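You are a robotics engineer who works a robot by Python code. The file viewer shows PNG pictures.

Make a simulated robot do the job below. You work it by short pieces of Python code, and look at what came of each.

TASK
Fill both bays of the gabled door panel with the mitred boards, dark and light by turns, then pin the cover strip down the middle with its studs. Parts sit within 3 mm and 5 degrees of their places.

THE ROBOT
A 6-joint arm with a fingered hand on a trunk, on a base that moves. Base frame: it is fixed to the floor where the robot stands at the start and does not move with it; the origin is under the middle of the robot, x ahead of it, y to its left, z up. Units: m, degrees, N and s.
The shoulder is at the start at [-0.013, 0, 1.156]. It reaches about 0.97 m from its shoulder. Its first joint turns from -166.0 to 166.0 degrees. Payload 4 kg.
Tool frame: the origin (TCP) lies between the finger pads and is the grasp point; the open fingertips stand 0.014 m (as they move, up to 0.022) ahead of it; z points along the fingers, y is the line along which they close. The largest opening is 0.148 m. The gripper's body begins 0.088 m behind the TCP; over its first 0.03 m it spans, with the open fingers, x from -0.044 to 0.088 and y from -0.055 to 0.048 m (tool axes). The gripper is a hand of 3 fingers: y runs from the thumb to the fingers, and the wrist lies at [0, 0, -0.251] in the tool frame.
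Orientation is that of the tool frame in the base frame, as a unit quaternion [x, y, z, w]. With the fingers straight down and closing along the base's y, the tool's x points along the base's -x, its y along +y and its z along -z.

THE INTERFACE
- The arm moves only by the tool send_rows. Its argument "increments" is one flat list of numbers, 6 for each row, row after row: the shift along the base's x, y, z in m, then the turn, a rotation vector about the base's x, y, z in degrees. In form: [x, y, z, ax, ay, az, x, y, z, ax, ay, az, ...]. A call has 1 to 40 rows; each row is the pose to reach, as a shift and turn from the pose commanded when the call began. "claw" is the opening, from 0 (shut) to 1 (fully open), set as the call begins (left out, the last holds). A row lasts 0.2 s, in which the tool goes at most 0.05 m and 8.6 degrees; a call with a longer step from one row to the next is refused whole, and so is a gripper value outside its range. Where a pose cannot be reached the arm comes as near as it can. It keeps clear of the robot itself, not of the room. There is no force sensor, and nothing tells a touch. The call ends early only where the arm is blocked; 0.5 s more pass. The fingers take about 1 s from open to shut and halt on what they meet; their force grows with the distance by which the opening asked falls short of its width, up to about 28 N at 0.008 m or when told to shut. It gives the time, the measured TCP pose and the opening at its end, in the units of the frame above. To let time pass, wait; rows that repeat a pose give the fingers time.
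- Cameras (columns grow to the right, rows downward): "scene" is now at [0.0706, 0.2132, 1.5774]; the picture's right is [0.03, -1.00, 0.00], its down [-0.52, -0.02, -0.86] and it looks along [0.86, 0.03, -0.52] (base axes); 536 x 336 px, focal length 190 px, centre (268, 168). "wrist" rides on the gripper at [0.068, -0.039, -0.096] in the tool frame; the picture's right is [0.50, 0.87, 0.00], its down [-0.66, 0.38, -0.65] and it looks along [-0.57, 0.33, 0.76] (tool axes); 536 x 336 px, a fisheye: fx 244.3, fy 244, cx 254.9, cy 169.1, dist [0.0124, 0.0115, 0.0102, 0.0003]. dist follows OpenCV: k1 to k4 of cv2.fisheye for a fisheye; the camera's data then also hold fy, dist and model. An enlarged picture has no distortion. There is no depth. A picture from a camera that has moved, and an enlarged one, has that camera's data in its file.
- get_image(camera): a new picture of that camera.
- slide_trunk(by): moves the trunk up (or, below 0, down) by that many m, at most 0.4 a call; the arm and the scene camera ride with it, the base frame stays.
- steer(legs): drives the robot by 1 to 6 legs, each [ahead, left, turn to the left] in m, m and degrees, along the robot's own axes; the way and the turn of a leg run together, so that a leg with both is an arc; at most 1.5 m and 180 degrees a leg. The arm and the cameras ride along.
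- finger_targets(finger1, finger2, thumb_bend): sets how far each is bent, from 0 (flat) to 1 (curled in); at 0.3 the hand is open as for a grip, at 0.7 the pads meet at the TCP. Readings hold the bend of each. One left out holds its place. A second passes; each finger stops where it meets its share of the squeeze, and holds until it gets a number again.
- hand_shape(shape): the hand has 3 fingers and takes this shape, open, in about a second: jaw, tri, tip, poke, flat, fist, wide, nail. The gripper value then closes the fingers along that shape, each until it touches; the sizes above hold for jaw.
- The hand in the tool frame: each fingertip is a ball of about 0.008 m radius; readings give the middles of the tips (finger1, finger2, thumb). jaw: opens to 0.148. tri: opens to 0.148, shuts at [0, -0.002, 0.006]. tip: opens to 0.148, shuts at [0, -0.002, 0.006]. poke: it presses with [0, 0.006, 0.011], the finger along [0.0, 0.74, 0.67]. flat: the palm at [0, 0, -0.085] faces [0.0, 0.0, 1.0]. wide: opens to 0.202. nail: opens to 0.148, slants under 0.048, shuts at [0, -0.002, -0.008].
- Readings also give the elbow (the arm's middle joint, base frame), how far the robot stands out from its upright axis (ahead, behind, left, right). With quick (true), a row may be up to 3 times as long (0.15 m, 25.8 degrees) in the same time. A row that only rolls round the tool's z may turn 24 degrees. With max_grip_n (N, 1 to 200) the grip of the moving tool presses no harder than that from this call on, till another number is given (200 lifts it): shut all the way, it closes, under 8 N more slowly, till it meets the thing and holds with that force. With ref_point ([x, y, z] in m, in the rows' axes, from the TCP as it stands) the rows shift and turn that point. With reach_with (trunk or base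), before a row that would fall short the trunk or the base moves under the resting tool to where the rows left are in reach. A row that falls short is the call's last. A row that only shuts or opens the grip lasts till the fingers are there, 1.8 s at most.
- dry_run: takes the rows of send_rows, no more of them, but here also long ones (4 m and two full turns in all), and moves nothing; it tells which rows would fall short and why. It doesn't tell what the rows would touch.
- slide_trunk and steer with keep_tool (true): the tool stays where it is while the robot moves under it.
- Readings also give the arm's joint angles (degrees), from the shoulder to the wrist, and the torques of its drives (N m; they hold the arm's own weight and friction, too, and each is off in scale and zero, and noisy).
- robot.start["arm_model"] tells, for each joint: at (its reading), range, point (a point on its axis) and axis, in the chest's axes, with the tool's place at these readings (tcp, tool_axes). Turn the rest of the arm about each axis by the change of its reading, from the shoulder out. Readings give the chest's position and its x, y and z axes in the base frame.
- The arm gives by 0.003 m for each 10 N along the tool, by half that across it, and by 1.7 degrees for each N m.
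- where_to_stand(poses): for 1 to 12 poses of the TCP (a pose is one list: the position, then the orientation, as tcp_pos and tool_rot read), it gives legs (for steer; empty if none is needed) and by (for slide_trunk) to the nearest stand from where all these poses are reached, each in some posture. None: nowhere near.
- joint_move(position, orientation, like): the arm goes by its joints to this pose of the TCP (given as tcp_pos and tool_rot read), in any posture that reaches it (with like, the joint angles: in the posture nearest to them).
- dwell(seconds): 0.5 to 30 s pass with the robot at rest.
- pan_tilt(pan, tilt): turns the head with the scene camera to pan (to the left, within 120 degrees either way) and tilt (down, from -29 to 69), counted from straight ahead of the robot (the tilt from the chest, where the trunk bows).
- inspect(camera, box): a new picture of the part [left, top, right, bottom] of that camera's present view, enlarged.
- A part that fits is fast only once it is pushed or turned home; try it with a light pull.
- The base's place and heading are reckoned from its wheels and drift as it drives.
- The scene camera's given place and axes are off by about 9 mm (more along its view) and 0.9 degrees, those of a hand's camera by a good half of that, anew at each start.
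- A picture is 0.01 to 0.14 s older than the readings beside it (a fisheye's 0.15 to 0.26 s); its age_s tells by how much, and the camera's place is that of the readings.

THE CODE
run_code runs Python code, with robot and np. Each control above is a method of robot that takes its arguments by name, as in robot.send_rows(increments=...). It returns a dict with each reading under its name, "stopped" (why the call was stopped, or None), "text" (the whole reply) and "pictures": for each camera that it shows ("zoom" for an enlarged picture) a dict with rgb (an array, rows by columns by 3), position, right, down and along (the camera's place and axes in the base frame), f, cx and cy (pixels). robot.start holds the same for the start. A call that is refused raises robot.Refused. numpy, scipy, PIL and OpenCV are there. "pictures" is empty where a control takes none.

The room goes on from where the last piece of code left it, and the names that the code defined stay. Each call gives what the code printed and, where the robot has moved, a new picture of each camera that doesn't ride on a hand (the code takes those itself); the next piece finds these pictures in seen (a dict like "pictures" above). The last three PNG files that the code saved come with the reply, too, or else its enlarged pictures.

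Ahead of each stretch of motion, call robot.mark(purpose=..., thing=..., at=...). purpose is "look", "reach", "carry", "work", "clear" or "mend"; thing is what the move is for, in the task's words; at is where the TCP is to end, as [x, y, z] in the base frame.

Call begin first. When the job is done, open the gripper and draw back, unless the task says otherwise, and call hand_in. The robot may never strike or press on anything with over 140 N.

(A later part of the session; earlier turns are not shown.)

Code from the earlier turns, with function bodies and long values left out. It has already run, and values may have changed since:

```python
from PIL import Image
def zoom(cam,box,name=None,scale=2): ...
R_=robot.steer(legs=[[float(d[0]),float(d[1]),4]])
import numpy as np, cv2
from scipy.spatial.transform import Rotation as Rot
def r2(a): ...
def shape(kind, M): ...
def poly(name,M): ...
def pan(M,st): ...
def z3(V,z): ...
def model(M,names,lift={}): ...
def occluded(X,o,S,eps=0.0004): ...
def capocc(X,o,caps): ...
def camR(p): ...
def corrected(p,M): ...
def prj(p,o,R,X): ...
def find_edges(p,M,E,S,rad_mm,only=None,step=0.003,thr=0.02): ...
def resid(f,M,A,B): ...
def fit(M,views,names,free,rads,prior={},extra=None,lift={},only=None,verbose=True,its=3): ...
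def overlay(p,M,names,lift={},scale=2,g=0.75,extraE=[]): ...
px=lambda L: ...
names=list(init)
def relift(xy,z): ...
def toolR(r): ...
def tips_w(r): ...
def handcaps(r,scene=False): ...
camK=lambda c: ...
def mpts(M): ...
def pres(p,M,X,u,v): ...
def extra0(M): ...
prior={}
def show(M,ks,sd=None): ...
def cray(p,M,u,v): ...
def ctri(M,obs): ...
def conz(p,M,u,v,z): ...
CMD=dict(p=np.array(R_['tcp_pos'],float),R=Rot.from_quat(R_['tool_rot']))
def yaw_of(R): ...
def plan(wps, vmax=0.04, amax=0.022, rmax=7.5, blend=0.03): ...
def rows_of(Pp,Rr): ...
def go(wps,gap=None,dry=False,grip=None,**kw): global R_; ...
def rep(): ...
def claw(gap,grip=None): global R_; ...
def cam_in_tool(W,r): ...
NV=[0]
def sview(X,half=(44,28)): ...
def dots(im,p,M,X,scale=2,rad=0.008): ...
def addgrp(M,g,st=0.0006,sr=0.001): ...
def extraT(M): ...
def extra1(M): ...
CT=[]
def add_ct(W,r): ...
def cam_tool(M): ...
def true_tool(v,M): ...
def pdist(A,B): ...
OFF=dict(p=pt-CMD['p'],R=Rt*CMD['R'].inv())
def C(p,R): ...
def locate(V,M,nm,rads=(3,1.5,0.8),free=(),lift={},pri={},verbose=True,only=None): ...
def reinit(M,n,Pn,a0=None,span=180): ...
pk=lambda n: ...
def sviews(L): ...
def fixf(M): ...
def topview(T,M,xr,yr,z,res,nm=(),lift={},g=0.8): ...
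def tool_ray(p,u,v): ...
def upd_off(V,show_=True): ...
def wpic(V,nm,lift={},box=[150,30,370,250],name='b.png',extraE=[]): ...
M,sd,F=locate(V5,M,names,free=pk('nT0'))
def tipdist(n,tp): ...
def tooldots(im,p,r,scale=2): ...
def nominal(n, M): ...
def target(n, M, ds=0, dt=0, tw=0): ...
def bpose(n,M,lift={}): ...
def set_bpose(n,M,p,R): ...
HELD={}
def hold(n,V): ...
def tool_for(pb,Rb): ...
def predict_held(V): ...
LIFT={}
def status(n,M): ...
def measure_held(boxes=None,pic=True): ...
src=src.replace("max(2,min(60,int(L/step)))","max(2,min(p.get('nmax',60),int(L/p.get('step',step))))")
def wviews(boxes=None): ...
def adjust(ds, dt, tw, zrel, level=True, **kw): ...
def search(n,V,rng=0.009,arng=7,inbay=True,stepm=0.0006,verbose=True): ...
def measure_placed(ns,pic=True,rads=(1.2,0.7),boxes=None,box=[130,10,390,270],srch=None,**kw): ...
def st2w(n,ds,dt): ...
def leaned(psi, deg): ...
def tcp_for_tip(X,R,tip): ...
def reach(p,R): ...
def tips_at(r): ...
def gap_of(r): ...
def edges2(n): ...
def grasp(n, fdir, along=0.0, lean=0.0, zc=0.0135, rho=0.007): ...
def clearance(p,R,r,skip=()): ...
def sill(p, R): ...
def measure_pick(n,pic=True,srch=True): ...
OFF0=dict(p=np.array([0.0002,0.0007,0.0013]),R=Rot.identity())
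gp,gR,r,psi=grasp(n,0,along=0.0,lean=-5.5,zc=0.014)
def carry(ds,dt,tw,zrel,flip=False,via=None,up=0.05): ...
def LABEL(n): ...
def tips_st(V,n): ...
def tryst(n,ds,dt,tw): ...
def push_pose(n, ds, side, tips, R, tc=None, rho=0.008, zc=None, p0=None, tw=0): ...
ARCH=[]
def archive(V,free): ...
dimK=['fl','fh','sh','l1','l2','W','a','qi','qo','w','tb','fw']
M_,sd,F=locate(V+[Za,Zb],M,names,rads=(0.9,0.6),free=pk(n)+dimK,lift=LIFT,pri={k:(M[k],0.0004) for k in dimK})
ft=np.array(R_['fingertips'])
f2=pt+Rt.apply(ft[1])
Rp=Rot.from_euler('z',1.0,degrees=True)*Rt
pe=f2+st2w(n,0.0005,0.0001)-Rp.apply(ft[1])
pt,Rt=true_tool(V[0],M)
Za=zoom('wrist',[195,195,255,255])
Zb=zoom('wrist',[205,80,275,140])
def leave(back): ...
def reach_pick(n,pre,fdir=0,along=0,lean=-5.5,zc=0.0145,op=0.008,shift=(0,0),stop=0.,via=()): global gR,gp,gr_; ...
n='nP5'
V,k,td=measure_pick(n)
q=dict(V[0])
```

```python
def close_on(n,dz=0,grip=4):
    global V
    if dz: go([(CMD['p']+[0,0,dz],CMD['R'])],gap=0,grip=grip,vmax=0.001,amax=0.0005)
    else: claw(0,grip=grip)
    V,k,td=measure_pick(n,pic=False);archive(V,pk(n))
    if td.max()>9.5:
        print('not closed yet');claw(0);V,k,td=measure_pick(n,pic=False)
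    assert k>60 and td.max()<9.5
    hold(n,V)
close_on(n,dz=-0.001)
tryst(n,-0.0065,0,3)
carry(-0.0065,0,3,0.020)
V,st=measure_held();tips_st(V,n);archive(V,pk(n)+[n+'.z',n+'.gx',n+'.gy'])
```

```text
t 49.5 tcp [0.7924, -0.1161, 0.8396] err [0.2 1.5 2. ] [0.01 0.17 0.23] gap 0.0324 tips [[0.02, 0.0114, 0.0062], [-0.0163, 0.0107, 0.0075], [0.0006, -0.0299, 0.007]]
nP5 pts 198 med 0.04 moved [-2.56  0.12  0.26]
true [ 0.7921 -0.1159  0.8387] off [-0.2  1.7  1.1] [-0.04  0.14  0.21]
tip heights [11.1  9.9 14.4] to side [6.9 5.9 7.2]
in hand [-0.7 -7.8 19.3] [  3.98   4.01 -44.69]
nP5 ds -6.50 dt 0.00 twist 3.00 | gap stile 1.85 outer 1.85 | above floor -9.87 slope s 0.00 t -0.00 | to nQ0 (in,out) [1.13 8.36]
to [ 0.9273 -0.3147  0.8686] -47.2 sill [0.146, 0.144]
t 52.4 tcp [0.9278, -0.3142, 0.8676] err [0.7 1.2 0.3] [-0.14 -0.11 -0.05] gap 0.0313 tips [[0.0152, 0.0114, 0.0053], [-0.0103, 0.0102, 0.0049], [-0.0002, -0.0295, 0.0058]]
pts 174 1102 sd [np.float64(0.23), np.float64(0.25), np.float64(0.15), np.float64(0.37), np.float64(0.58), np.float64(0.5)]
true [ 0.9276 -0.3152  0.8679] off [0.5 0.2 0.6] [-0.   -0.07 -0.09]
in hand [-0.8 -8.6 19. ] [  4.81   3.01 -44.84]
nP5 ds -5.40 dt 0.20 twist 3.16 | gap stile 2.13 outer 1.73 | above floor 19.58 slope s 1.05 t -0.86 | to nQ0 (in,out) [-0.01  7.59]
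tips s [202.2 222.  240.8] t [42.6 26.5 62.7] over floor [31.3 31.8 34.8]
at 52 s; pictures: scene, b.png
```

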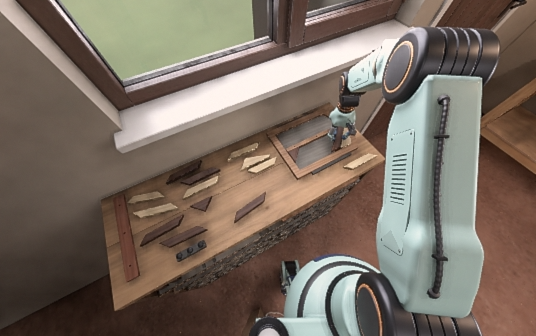

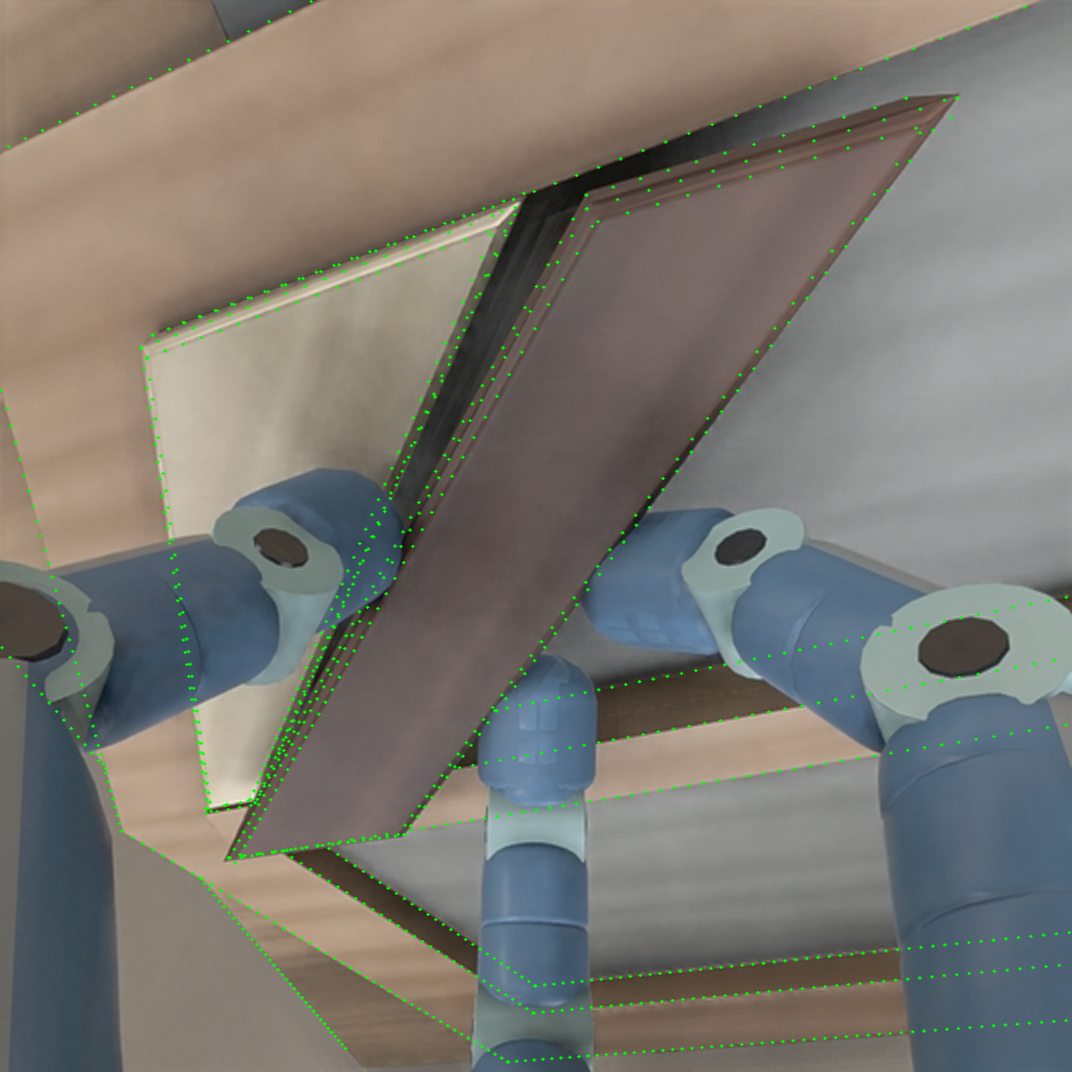

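```python
adjust(-0.008,0,3,0.013,level=False)
V,st=measure_held(pic=False);tips_st(V,n);archive(V,pk(n)+[n+'.z',n+'.gx',n+'.gy'])
assert abs(st[1])<0.0012 and st[0]<-0.0062
robot.mark(purpose="work",thing=LABEL(n),at=list(map(float,CMD['p'])))
claw(gap_of(0.034))
V=measure_placed([n],rng=0.005,arng=4);tips_st(V,n);archive(V,pk(n))
```

```text
move [ 0.13  2.63 -6.58] [-0.    0.    0.16]
t 53.3 tcp [0.928, -0.3109, 0.8609] err [0.8 1.8 0.2] [-0.14 -0.11 -0.21] gap 0.0313 tips [[0.0148, 0.0102, 0.0052], [-0.0103, 0.0102, 0.0049], [-0.0002, -0.0293, 0.0066]]
pts 171 1039 sd [np.float64(0.23), np.float64(0.22), np.float64(0.14), np.float64(0.31), np.float64(0.56), np.float64(0.45)]
true [ 0.9266 -0.3119  0.8618] off [-0.7  0.8  1. ] [ 0.   -0.08 -0.28]
in hand [-0.3 -8.9 18.8] [  5.3    2.3  -44.66]
nP5 ds -8.89 dt 1.73 twist 2.95 | gap stile 3.55 outer 0.10 | above floor 13.73 slope s 1.77 t -1.31 | to nQ0 (in,out) [1.66 8.79]
tips s [200.  218.7 237.5] t [44.1 27.4 63.6] over floor [25.4 25.7 27.8]
Traceback (most recent call last):
  File "code54", line 4, in <module>
    assert abs(st[1])<0.0012 and st[0]<-0.0062
           ^^^^^^^^^^^^^^^^^^^^^^^^^^^^^^^^^^^
AssertionError
at 53 s; pictures: scene, 421_zoom.png, 422_zoom.png, 423_zoom.png
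```

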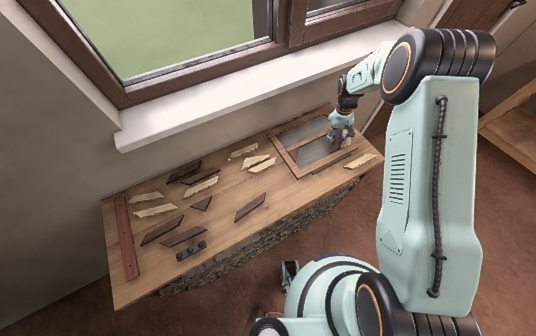

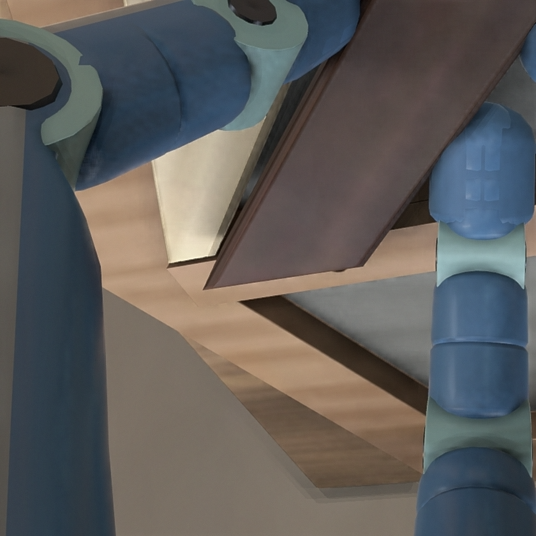

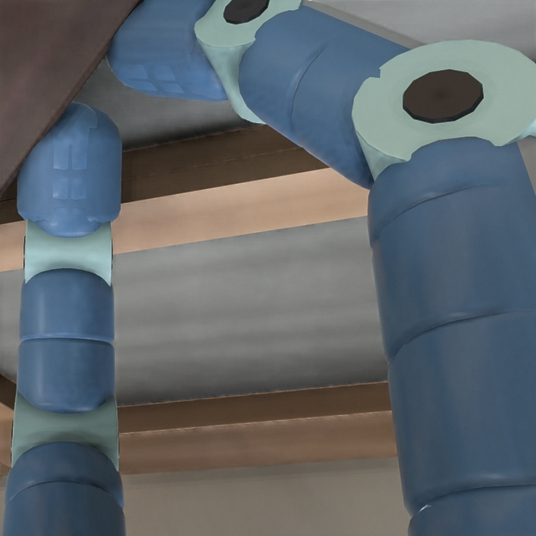

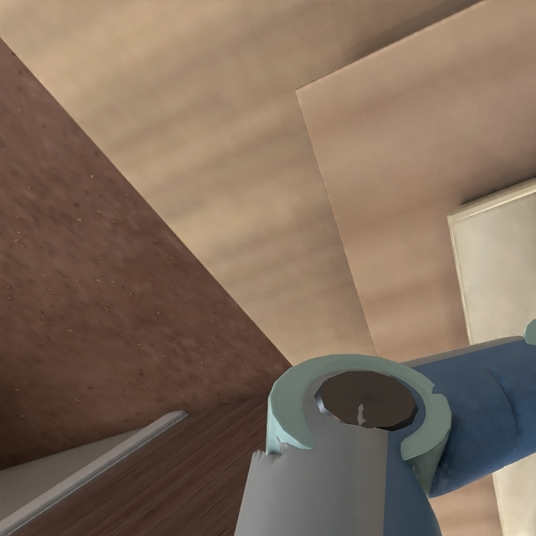

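```python
adjust(-0.0085,0,2.95,0.0135,level=False)
V,st=measure_held(pic=True);tips_st(V,n);archive(V,pk(n)+[n+'.z',n+'.gx',n+'.gy'])
```

```text
move [ 1.73 -0.36 -0.23] [-0.  0.  0.]
t 53.9 tcp [0.9284, -0.312, 0.8603] err [-0.6  1.1 -0.2] [-0.14 -0.11 -0.21] gap 0.0313 tips [[0.0148, 0.0102, 0.0052], [-0.0103, 0.0102, 0.0049], [-0.0002, -0.0293, 0.0066]]
pts 179 1049 sd [np.float64(0.22), np.float64(0.22), np.float64(0.13), np.float64(0.31), np.float64(0.56), np.float64(0.45)]
true [ 0.9275 -0.3117  0.8608] off [-1.5  1.4  0.3] [-0.07 -0.08 -0.3 ]
in hand [ 0.9 -8.9 18.5] [  5.61   1.82 -44.77]
nP5 ds -9.93 dt 1.67 twist 3.03 | gap stile 3.53 outer 0.20 | above floor 13.06 slope s 2.34 t -1.59 | to nQ0 (in,out) [2.34 9.64]
tips s [199.8 218.6 237.3] t [43.3 26.5 62.7] over floor [24.4 24.7 26.9]
at 54 s; pictures: scene, b.png
```

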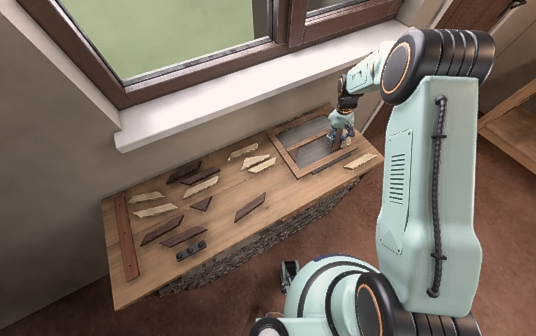

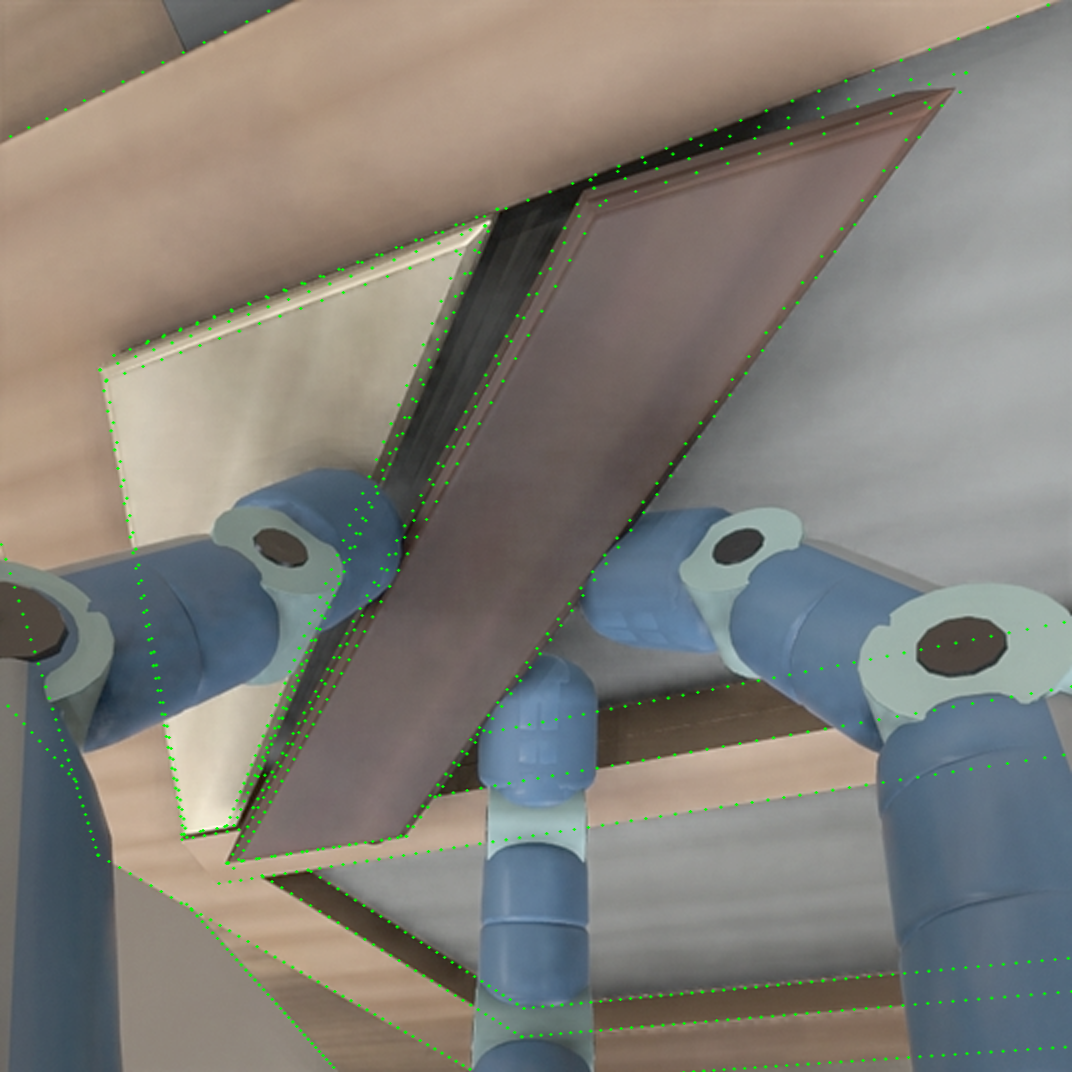

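```python
src=src.replace("""    rad=np.maximum(rad_mm*sc,1.5);""","""    if p['cam']=='wrist':
        from scipy.spatial import cKDTree
        AA=np.array([e[0] for e in E]);BB=np.array([e[1] for e in E]);ob=np.array([e[2].split(':')[0] for e in E]);LL=np.linalg.norm(BB-AA,axis=1)
        cnt=np.clip((LL/0.001).astype(int),2,330);ii=np.repeat(np.arange(len(E)),cnt);uu=np.concatenate([np.linspace(0,1,c) for c in cnt])
        Y=AA[ii]+(BB-AA)[ii]*uu[:,None];yv=prj(p,o,R,Y);k_=(yv[:,0]>-10)&(yv[:,0]<w+10)&(yv[:,1]>-10)&(yv[:,1]<h+10)&((Y-o)@R[:,2]>0.02)
        Y,yv,ii=Y[k_],yv[k_],ii[k_];k_=~occluded(Y,o,S,eps=0.0001);yv,ii=yv[k_],ii[k_];keep=np.ones(len(X),bool)
        for name in set(ob[idx]):
            me=ob[idx]==name;oth=ob[ii]!=name
            if oth.any(): keep[me]=cKDTree(yv[oth]).query(uv[me])[0]>(min(rad_mm,1.5)+0.5)*sc[me]
        idx,us,X,uv,d,n3,dist,tg,n,sc=[v[keep] for v in(idx,us,X,uv,d,n3,dist,tg,n,sc)]
        if len(X)==0:return None
    rad=np.maximum(rad_mm*sc,1.5);""")
open('lib.py','w').write(src);exec(src)
def hold(n,V,first=True):
    pt,Rt=true_tool(V[0],M);pb,Rb=bpose(n,M);HELD.update(n=n,p=Rt.inv().apply(pb-pt),R=Rt.inv()*Rb)
    if first: HELD.update(p0=HELD['p'],R0=HELD['R'])
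    print('in hand',(HELD['p']*1000).round(1),(Rot.from_quat([0,1,0,0])*HELD['R']).as_euler('xyz',degrees=True).round(2))
def measure_held(boxes=None,pic=True,V=None,rads=(1.5,0.8,0.5)):
    n=HELD['n']
    if V is None: V=wviews(boxes);add_ct(V[0],R_)
    addgrp(M,V[0]['grp'],0.0008,0.0012)
    predict_held(V)
    M.update(locate(V,M,names,rads=(3,1.5),lift=LIFT,only=lambda t:not t.startswith(n),verbose=False)[0])
    ks=pk(n)+[n+'.z',n+'.gx',n+'.gy'];pt,Rt=true_tool(V[0],M);N=dict(M);set_bpose(n,N,pt+Rt.apply(HELD['p0']),Rt*HELD['R0'])
    pri={k:(N[k],s) for k,s in zip(ks,(0.0015,0.0015,0.02,0.0004,0.006,0.006))};predict_held(V)
    M_,sd,F=locate(V,M,names,rads=rads,free=ks,lift=LIFT,pri=pri,verbose=False);M.update(M_)
    E,_=model(M,names,LIFT);A=np.array([e[0] for e in E]);B=np.array([e[1] for e in E]);r=np.concatenate([resid(f,M,A,B) for f in F]);tg=np.array(sum([f['tags'] for f in F],[]))
    print({t[4:]:(int((tg==t).sum()),round(float(np.median(r[tg==t])),2)) for t in sorted(set(tg)) if t.startswith(n)},len(r))
    upd_off(V);hold(n,V,False);st=status(n,M);archive(V,ks)
    if pic: wpic(V,names,LIFT,box=[130,10,390,270])
    return V,st
# restore the in-hand pose measured at the pick
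Ap=ARCH[-4];Mk=dict(M);M.update({k:v for k,v in Ap['M'].items() if k.startswith(n)});M[n+'.z']=M[n+'.gx']=M[n+'.gy']=0;hold(n,Ap['V']);M.update(Mk)
Vs=[a['V'] for a in ARCH[-3:]];del ARCH[-3:]
for v in Vs: V,st=measure_held(V=v,pic=v is Vs[-1])
```

```text
in hand [-0.7 -7.8 19.4] [  3.97   4.02 -44.69]
{'t0': (29, 0.0), 't1': (51, 0.09), 't3': (67, 0.05)} 1020
true [ 0.9277 -0.3151  0.868 ] off [-1.3 -2.   7.5] [-0.03 -0.08 -0.25]
in hand [-0.5 -8.3 19.7] [  4.03   3.88 -44.38]
nP5 ds -5.83 dt 0.20 twist 2.77 | gap stile 1.93 outer 1.53 | above floor 18.98 slope s 0.14 t -0.10 | to nQ0 (in,out) [0.83 7.53]
{'t0': (29, -0.0), 't1': (43, 0.09), 't3': (71, 0.05)} 983
true [ 0.9266 -0.3119  0.8618] off [-2.4  1.1  1.3] [-0.01 -0.08 -0.29]
in hand [-0.5 -8.4 19.7] [  4.07   3.82 -43.95]
nP5 ds -9.00 dt 1.36 twist 2.38 | gap stile 2.88 outer 0.16 | above floor 12.82 slope s 0.14 t -0.12 | to nQ0 (in,out) [2.8  8.59]
{'t0': (29, -0.0), 't1': (53, 0.1), 't3': (65, 0.05)} 977
true [ 0.9274 -0.3117  0.8608] off [-1.5  1.4  0.3] [-0.06 -0.08 -0.3 ]
in hand [-0.5 -8.4 19.7] [  4.07   3.83 -43.93]
nP5 ds -9.20 dt 0.46 twist 2.37 | gap stile 1.98 outer 1.05 | above floor 11.82 slope s 0.19 t -0.10 | to nQ0 (in,out) [3.59 9.36]
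at 54 s; pictures: b.png
```

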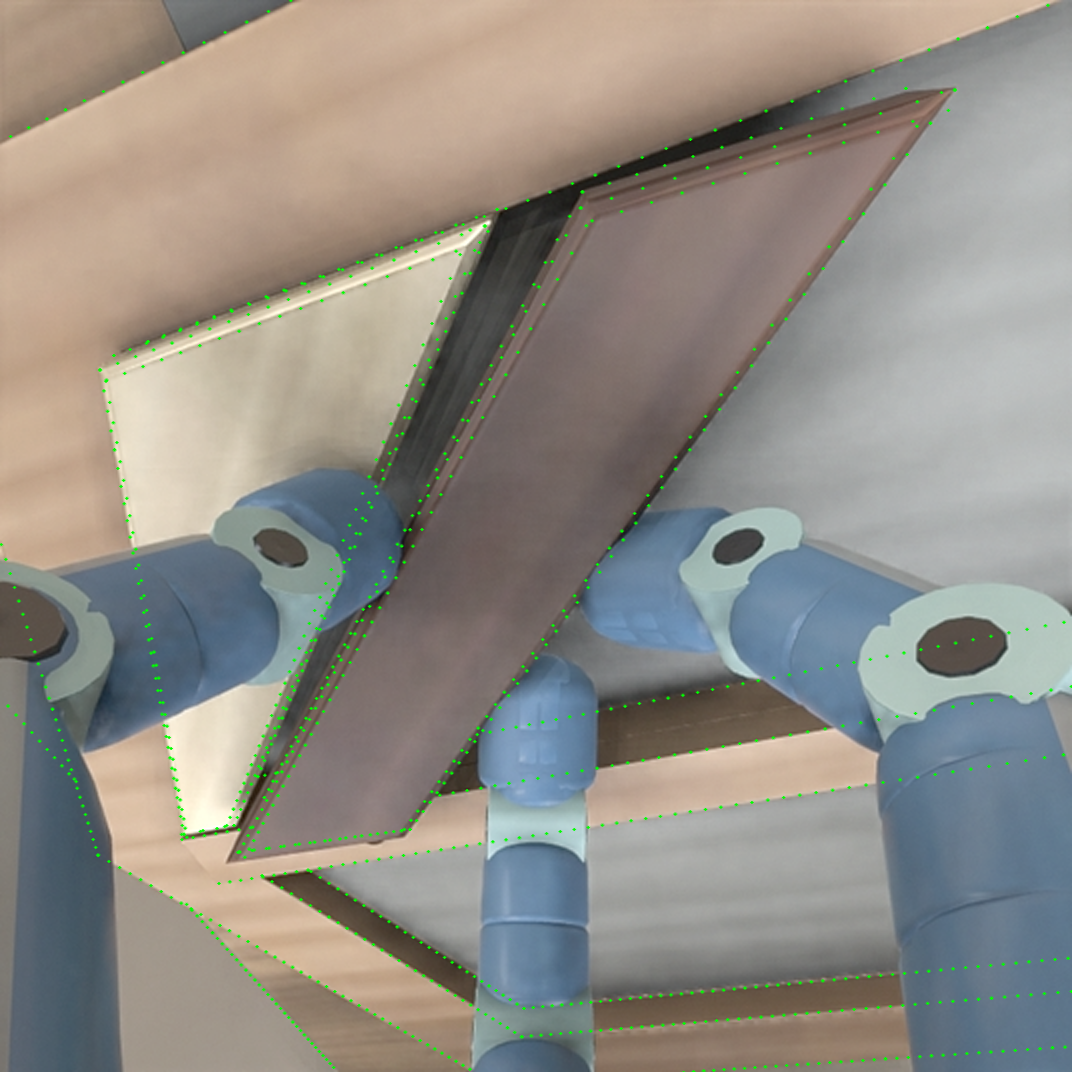

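```python
src=src.replace("yv,ii=yv[k_],ii[k_];keep=np.ones(len(X),bool)","yv,ii=yv[k_],ii[k_];lim=np.full(len(X),99.)")
src=src.replace("if oth.any(): keep[me]=cKDTree(yv[oth]).query(uv[me])[0]>(min(rad_mm,1.5)+0.5)*sc[me]","if oth.any(): lim[me]=cKDTree(yv[oth]).query(uv[me])[0]/sc[me]")
src=src.replace("        idx,us,X,uv,d,n3,dist,tg,n,sc=[v[keep] for v in(idx,us,X,uv,d,n3,dist,tg,n,sc)]\n","        keep=lim>0.9;idx,us,X,uv,d,n3,dist,tg,n,sc,lim=[v[keep] for v in(idx,us,X,uv,d,n3,dist,tg,n,sc,lim)];rad_mm=np.minimum(rad_mm,0.55*lim)\n")
open('lib.py','w').write(src);exec(src)
def measure_held(boxes=None,pic=True,V=None,rads=(2.5,1.2,0.6)):
    n=HELD['n']
    if V is None: V=wviews(boxes);add_ct(V[0],R_)
    addgrp(M,V[0]['grp'],0.0008,0.0012)
    predict_held(V)
    M.update(locate(V,M,names,rads=(3,1.5),lift=LIFT,only=lambda t:not t.startswith(n),verbose=False)[0])
    ks=pk(n)+[n+'.z',n+'.gx',n+'.gy'];pt,Rt=true_tool(V[0],M);N=dict(M);set_bpose(n,N,pt+Rt.apply(HELD['p0']),Rt*HELD['R0'])
    pri={k:(N[k],s) for k,s in zip(ks,(0.0015,0.0015,0.02,0.0004,0.012,0.012))};predict_held(V)
    M_,sd,F=locate(V,M,names,rads=rads,free=ks,lift=LIFT,pri=pri,verbose=False);M.update(M_)
    E,_=model(M,names,LIFT);A=np.array([e[0] for e in E]);B=np.array([e[1] for e in E]);r=np.concatenate([resid(f,M,A,B) for f in F]);tg=np.array(sum([f['tags'] for f in F],[]))
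    print({str(t[4:]):(int((tg==t).sum()),round(float(np.median(r[tg==t])),2)) for t in sorted(set(tg)) if t.startswith(n)},len(r))
    upd_off(V);hold(n,V,False);st=status(n,M);archive(V,ks)
    if pic: wpic(V,names,LIFT,box=[130,10,390,270])
    return V,st
del ARCH[-3:];HELD['p']=HELD['p0'];HELD['R']=HELD['R0']
for v in Vs: V,st=measure_held(V=v,pic=v is Vs[-1])
```

```text
{'t0': (30, -0.04), 't1': (56, 0.07), 't3': (70, 0.04)} 1056
true [ 0.9277 -0.3151  0.868 ] off [-1.3 -2.   7.5] [-0.03 -0.08 -0.24]
in hand [ 0.2 -8.4 19.6] [  4.31   3.49 -44.59]
nP5 ds -6.28 dt 0.73 twist 2.95 | gap stile 2.55 outer 1.10 | above floor 19.10 slope s 0.56 t -0.37 | to nQ0 (in,out) [0.53 7.65]
{'t0': (29, -0.01), 't1': (50, 0.06), 't3': (70, 0.04)} 990
true [ 0.9266 -0.312   0.8618] off [-2.4  1.1  1.3] [-0.01 -0.09 -0.29]
in hand [ 0.1 -8.5 19.6] [  4.36   3.44 -44.15]
nP5 ds -9.37 dt 1.80 twist 2.55 | gap stile 3.41 outer -0.19 | above floor 12.90 slope s 0.55 t -0.40 | to nQ0 (in,out) [2.51 8.7 ]
{'t0': (30, -0.09), 't1': (62, 0.07), 't3': (68, 0.03)} 1001
true [ 0.9275 -0.3117  0.8608] off [-1.5  1.4  0.3] [-0.06 -0.08 -0.3 ]
in hand [ 1.2 -8.6 19.5] [  4.6    3.34 -44.26]
nP5 ds -10.32 dt 1.66 twist 2.66 | gap stile 3.33 outer 0.01 | above floor 11.98 slope s 0.73 t -0.64 | to nQ0 (in,out) [3.13 9.57]
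at 54 s; pictures: b.png
```

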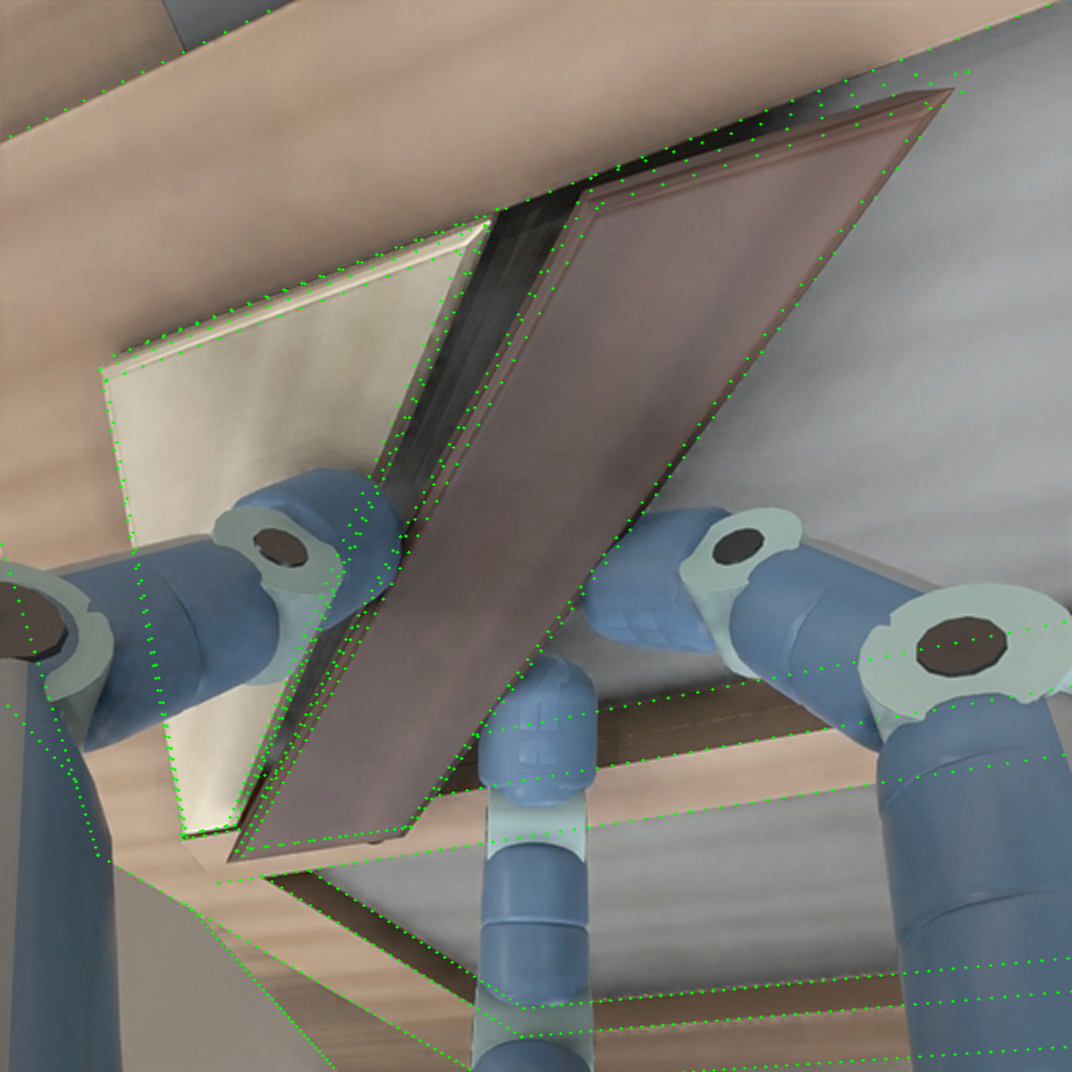

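```python
E,S=model(M,names,LIFT);v=V[3];o,R=corrected(v,M)
for A,B,tag in E:
    if tag in(n+':c2',n+':t2',n+':t0',n+':b0',n+':c0'):
        X=A+(B-A)*np.linspace(0.1,0.9,5)[:,None];d=(B-A)/np.linalg.norm(B-A)
        print(tag,prj(v,o,R,X).round(0).tolist(),occluded(X,o,S),capocc(X,o,v['caps']),(-(X-o)@np.array([d[1],-d[0],1.])).round(3))
im=overlay(v,M,names,LIFT)
for Aa,Bb,r in v['caps']:
    for u in np.linspace(0,1,5): dots(im,v,M,Aa+(Bb-Aa)*u,rad=r)
Image.fromarray(im).save('a.png')
```

```text
nP5:t0 [[831.0, -406.0], [759.0, -384.0], [690.0, -362.0], [624.0, -341.0], [561.0, -322.0]] [False False False False False] [False False False False False] [0.112 0.112 0.112 0.112 0.112]
nP5:b0 [[789.0, -405.0], [728.0, -386.0], [669.0, -367.0], [612.0, -349.0], [557.0, -331.0]] [False False False False False] [False False False False False] [0.128 0.128 0.128 0.128 0.128]
nP5:c0 [[827.0, -389.0], [759.0, -368.0], [693.0, -348.0], [630.0, -328.0], [570.0, -310.0]] [False False False False False] [False False False False False] [0.112 0.112 0.112 0.112 0.112]
nP5:t2 [[228.0, 277.0], [258.0, 273.0], [289.0, 269.0], [321.0, 264.0], [353.0, 260.0]] [False False False False False] [ True False False False False] [-0.004 -0.004 -0.004 -0.004 -0.004]
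nP5:c2 [[227.0, 277.0], [255.0, 273.0], [285.0, 269.0], [315.0, 265.0], [346.0, 261.0]] [False False False False False] [ True False False False False] [-0.004 -0.004 -0.004 -0.004 -0.004]
at 54 s; pictures: a.png
```

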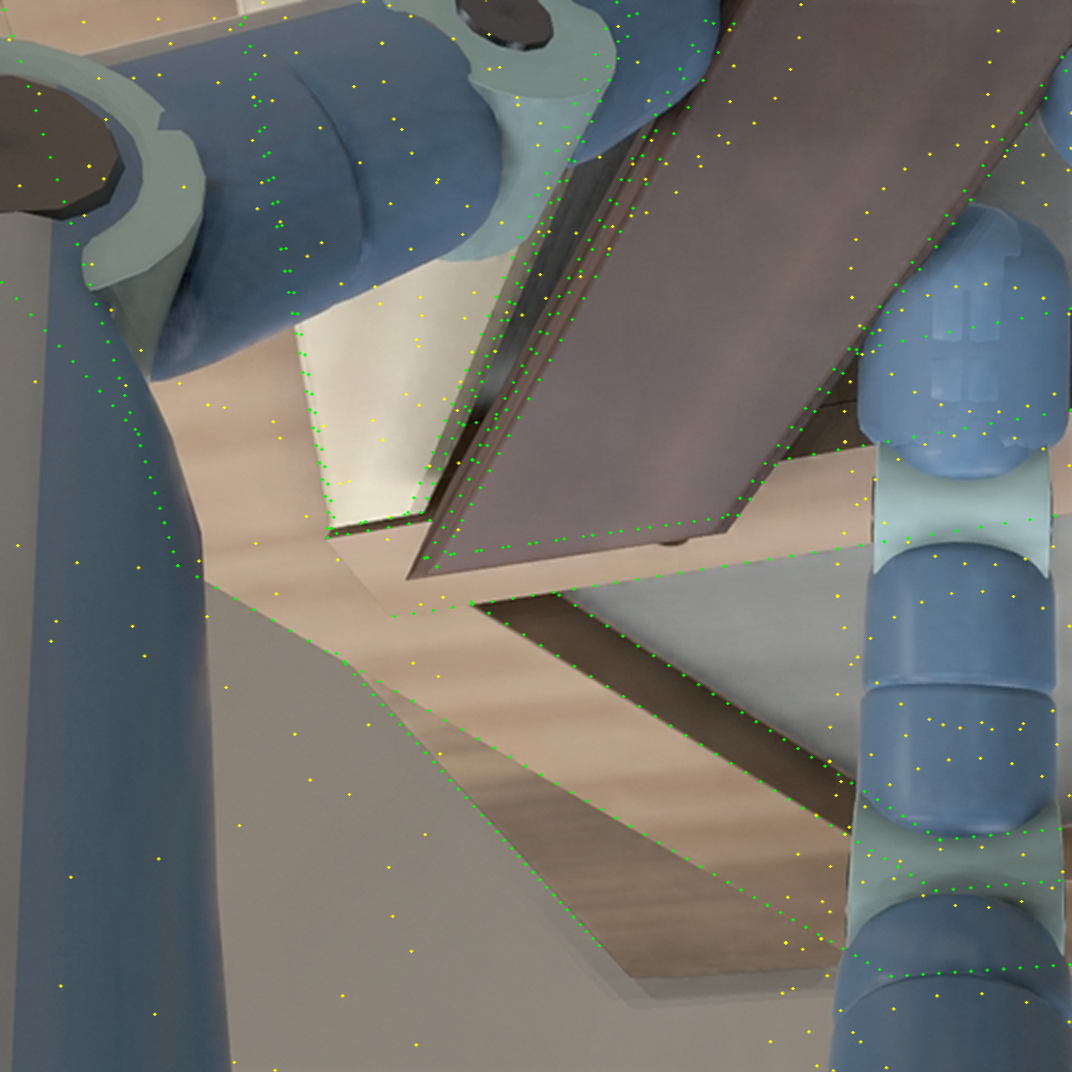

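```python
def edge_report(F,M,n):
    E,_=model(M,names,LIFT);A=np.array([e[0] for e in E]);B=np.array([e[1] for e in E]);r=np.concatenate([resid(f,M,A,B) for f in F]);tg=np.array(sum([f['tags'] for f in F],[]))
    return {str(t[len(n)+1:]):(int((tg==t).sum()),round(float(np.median(r[tg==t])),2)) for t in sorted(set(tg)) if t.startswith(n)}
HELD['p']=HELD['p0'];HELD['R']=HELD['R0'];predict_held(V)
E,S=model(M,names,LIFT)
for rad in(4,2.5,1.2):
    F=[f for f in(find_edges(p,M,E,S,rad) for p in V) if f];print(rad,edge_report(F,M,n))
```

```text
4 {'c2': (22, -1.58), 't0': (30, -1.74), 't1': (62, -0.93), 't3': (63, 1.28)}
2.5 {'c2': (22, -1.58), 't0': (30, -1.49), 't1': (62, -0.88), 't3': (63, 1.27)}
1.2 {'c2': (15, -1.03), 't0': (30, -0.13), 't1': (62, -0.82), 't3': (28, 0.31)}
at 54 s; pictures: none, as the robot has not moved
```

```python
def measure_held(boxes=None,pic=True,V=None):
    n=HELD['n']
    if V is None: V=wviews(boxes);add_ct(V[0],R_)
    addgrp(M,V[0]['grp'],0.0008,0.0012)
    predict_held(V)
    M.update(locate(V,M,names,rads=(3,1.5),lift=LIFT,only=lambda t:not t.startswith(n),verbose=False)[0])
    ks=pk(n)+[n+'.z',n+'.gx',n+'.gy'];pt,Rt=true_tool(V[0],M);N=dict(M);set_bpose(n,N,pt+Rt.apply(HELD['p0']),Rt*HELD['R0'])
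    pri={k:(N[k],s) for k,s in zip(ks,(0.002,0.002,0.02,0.0004,0.015,0.015))};predict_held(V)
    Vp,Nn,L=edges2(n);cam=corrected(V[0],M)[0];mid=(Vp+np.roll(Vp,-1,0))/2;i0=np.argmin(np.linalg.norm(mid-cam[:2],axis=1)+(L>0.07)*9)
    ax=Rt.apply([1,0,0])[:2];c0=np.array([N[n+'.x'],N[n+'.y']]);g=V[0]['grp'];P_=dict(prior);P_.update(pri)
    ex=lambda s:(lambda Q:[(np.array([Q[n+'.x'],Q[n+'.y']])-c0)@ax/s])
    M_,sd,F=fit(M,V,names,ks,(2.5,1.2),prior=P_,lift=LIFT,verbose=False,extra=ex(0.0001),only=lambda t:t.startswith(n) and not(n[1]!='T' and t.endswith(str(i0))))
    M_,sd,F=fit(M_,V,names,ks+camK(g),(0.6,0.45),prior=P_,lift=LIFT,verbose=False,extra=ex(0.0005));M.update(M_)
    print(edge_report(F,M,n))
    upd_off(V);hold(n,V,False);st=status(n,M);archive(V,ks)
    if pic: wpic(V,names,LIFT,box=[130,10,390,270])
    return V,st
del ARCH[-3:];HELD['p']=HELD['p0'];HELD['R']=HELD['R0']
for v in Vs: V,st=measure_held(V=v,pic=v is Vs[-1])
```

```text
{'t0': (29, -0.02), 't1': (55, 0.05), 't3': (70, 0.03)}
true [ 0.9277 -0.3151  0.868 ] off [-1.3 -2.1  7.5] [-0.03 -0.08 -0.25]
in hand [-0.7 -8.5 19.5] [  4.54   3.28 -44.73]
nP5 ds -5.62 dt 0.20 twist 3.07 | gap stile 2.09 outer 1.69 | above floor 19.17 slope s 0.79 t -0.60 | to nQ0 (in,out) [0.27 7.66]
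{'c2': (18, -0.07), 't0': (29, -0.01), 't1': (49, 0.04), 't3': (73, 0.01)}
true [ 0.9266 -0.312   0.8618] off [-2.4  1.1  1.3] [-0.   -0.09 -0.29]
in hand [-0.7 -8.6 19.3] [  4.88   2.91 -44.4 ]
nP5 ds -8.67 dt 1.31 twist 2.76 | gap stile 3.03 outer 0.42 | above floor 13.18 slope s 1.12 t -0.92 | to nQ0 (in,out) [2.08 8.75]
{'c2': (21, -0.12), 't0': (29, -0.02), 't1': (61, 0.0), 't3': (66, 0.01)}
true [ 0.9275 -0.3118  0.8607] off [-1.5  1.3  0.2] [-0.06 -0.09 -0.3 ]
in hand [-0.8 -8.7 19.1] [  5.32   2.57 -44.59]
nP5 ds -8.74 dt 0.38 twist 2.93 | gap stile 2.19 outer 1.43 | above floor 12.40 slope s 1.55 t -1.34 | to nQ0 (in,out) [2.55 9.61]
at 54 s; pictures: b.png
```

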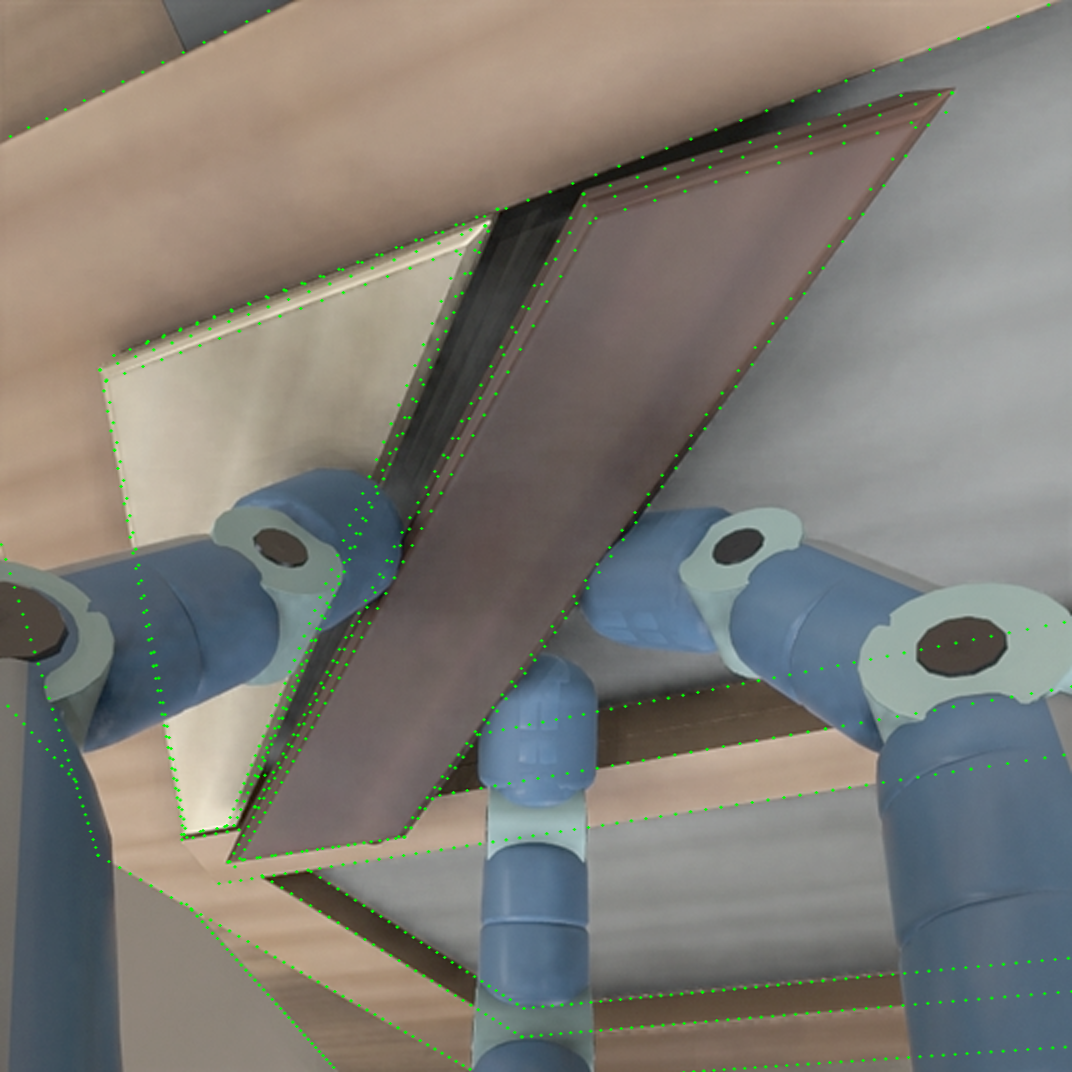

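```python
robot.mark(purpose="work",thing=LABEL(n),at=list(map(float,CMD['p'])))
claw(gap_of(0.034))
V=measure_placed([n],rng=0.005,arng=4);tips_st(V,n);archive(V,pk(n))
```

```text
t 55.2 tcp [0.9283, -0.3119, 0.8608] err [-0.7  1.2  0.3] [-0.18 -0.22 -0.21] gap 0.0529 tips [[0.0295, 0.0169, 0.0065], [-0.0291, 0.0173, 0.0063], [0.0003, -0.0347, 0.0057]]
search nP5 score 0.93 [ 1.6 -1.4 -0.5]
pts 250 med 0.05 nP5 ds -7.59 dt -0.89 twist 3.14 | gap stile 1.04 outer 2.81 | above floor -0.00 slope s 0.00 t -0.00 | to nQ0 (in,out) [2.33 9.89]
true [ 0.9281 -0.3122  0.8609] off [-0.8  0.9  0.4] [-0.07 -0.13 -0.29]
tips s [184.9 228.4 240.8] t [47.5  8.2 66.3] over floor [22.5 22.8 28.4]
at 55 s; pictures: scene, b.png
```

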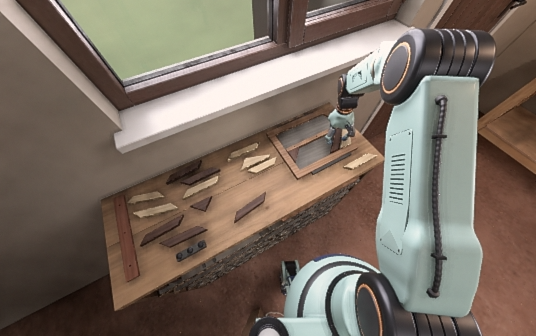

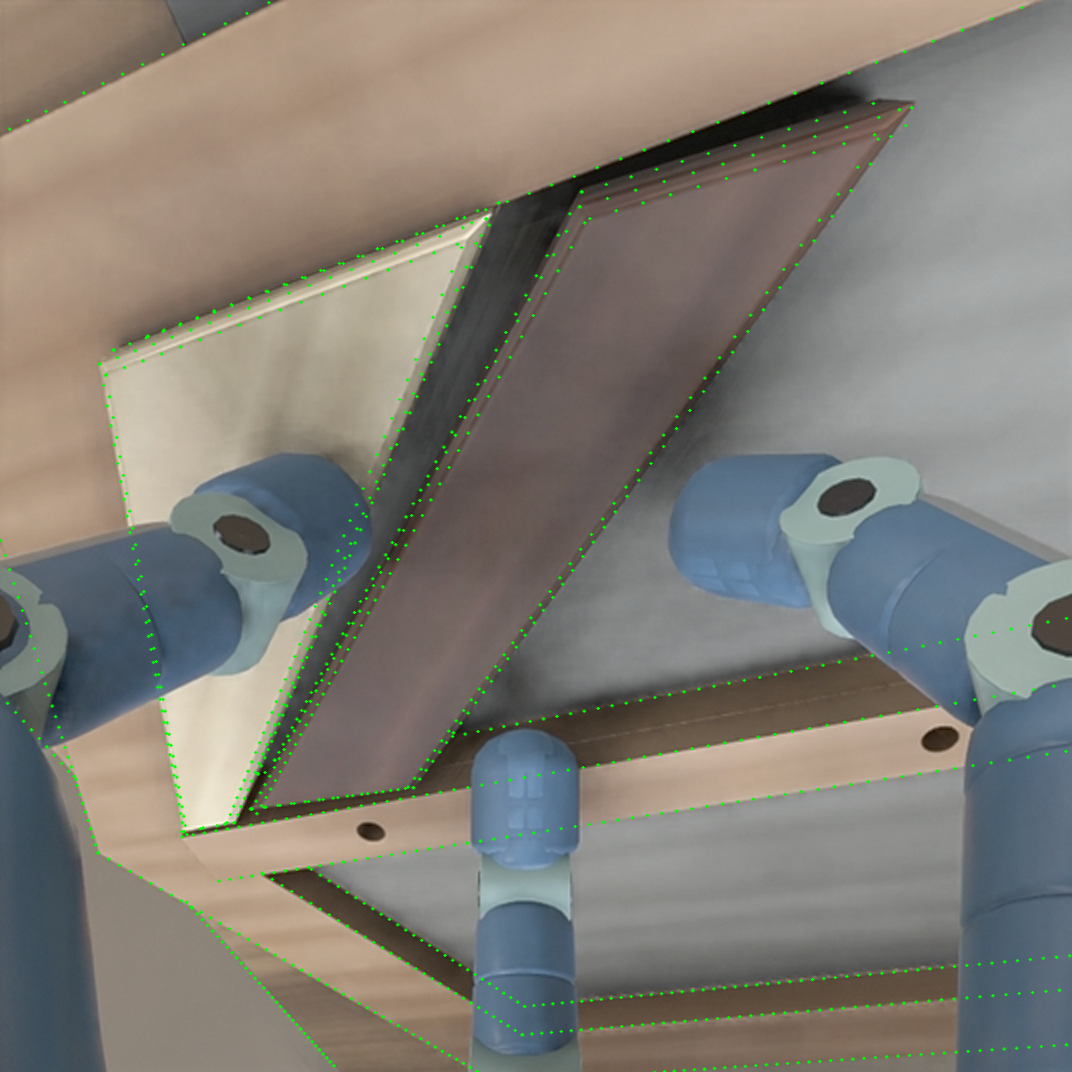

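```python
def psi_place(n,side_thumb):
    # yaw with the closing line square to the boards; side_thumb=+1: thumb on the gable side
    d=side_thumb*st2w(n,1,1);return np.degrees(np.arctan2(d[1],d[0]))+90
def push_home(n,ds,side,who,lean,tc=0.0425,rho=0.0075,zc=0.0162):
    global V
    pt,Rt=true_tool(V[0],M);ft=np.array(R_['fingertips']);tips=ft[:2] if who=='fingers' else ft[2:]
    Rp=leaned(psi_place(n,-side if who=='fingers' else side),-lean if who=='fingers' else lean)
    s0,t0_,w0=status(n,M);pe=push_pose(n,ds,side,tips,Rp,tc=tc,rho=rho,zc=zc,p0=pt)
    Rs=Rot.from_euler('z',w0*(1 if n[0]=='f' else -1),degrees=True)*Rp
    ps=push_pose(n,s0+t0_,side,tips,Rs,tc=tc,rho=rho+0.003,zc=zc,p0=pt,tw=w0)
    T=pe+Rp.apply(ft);print('end tips over floor',((T[:,2]-M['z0']-M['fl'])*1e3).round(1),'sill',sill(ps,Rs),sill(pe,Rp))
    robot.mark(purpose="work",thing=LABEL(n)+', slid home',at=list(map(float,pe)))
    from scipy.spatial.transform import Slerp
    Rm=Slerp([0,1],Rot.concatenate([Rt,Rs]))(0.5)
    go([C((pt+ps)/2+[0,0,0.0035],Rm),C(ps,Rs),C(pe,Rp)],vmax=0.005,amax=0.003,blend=0.004,rmax=5)
    c,a=target(n,M,ds)
    if n[1]=='P' and abs((M[n+'.a']-a+np.pi)%(2*np.pi)-np.pi)>2:a+=np.pi
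    M[n+'.x'],M[n+'.y']=c;M[n+'.a']=a
    V=measure_placed([n],rng=0.003,arng=2);tips_st(V,n);archive(V,pk(n));pt,Rt=true_tool(V[0],M);print('tips to side',tipdist(n,pt+Rt.apply(R_['fingertips'])))
push_home(n,0.0008,-1,'fingers',14)
```

```text
nP5 ds -7.59 dt -0.89 twist 3.14 | gap stile 1.04 outer 2.81 | above floor -0.00 slope s 0.00 t -0.00 | to nQ0 (in,out) [2.33 9.89]
end tips over floor [16.2 16.2 29.4] sill [0.136, 0.131] [0.137, 0.132]
t 57.3 tcp [0.9157, -0.3166, 0.8569] err [-0.3 -0.5  0.5] [0.12 0.   0.01] gap 0.0533 tips [[0.0298, 0.0186, 0.0057], [-0.0296, 0.017, 0.0065], [0.0003, -0.0347, 0.0057]]
search nP5 score 0.84 [-0.  -1.2  0. ]
pts 124 med 0.05 nP5 ds 2.09 dt -0.16 twist -0.09 | gap stile 0.05 outer 0.37 | above floor -0.00 slope s 0.00 t -0.00 | to nQ0 (in,out) [-0.51 -0.48]
true [ 0.9153 -0.3149  0.8571] off [-0.7  1.2  0.8] [ 0.1  -0.06 -0.2 ]
tips s [187.4 230.5 244.8] t [62.2 21.3 77.8] over floor [17.  16.5 29.8]
tips to side [10.3  8.5 14.3]
at 57 s; pictures: scene, b.png
```

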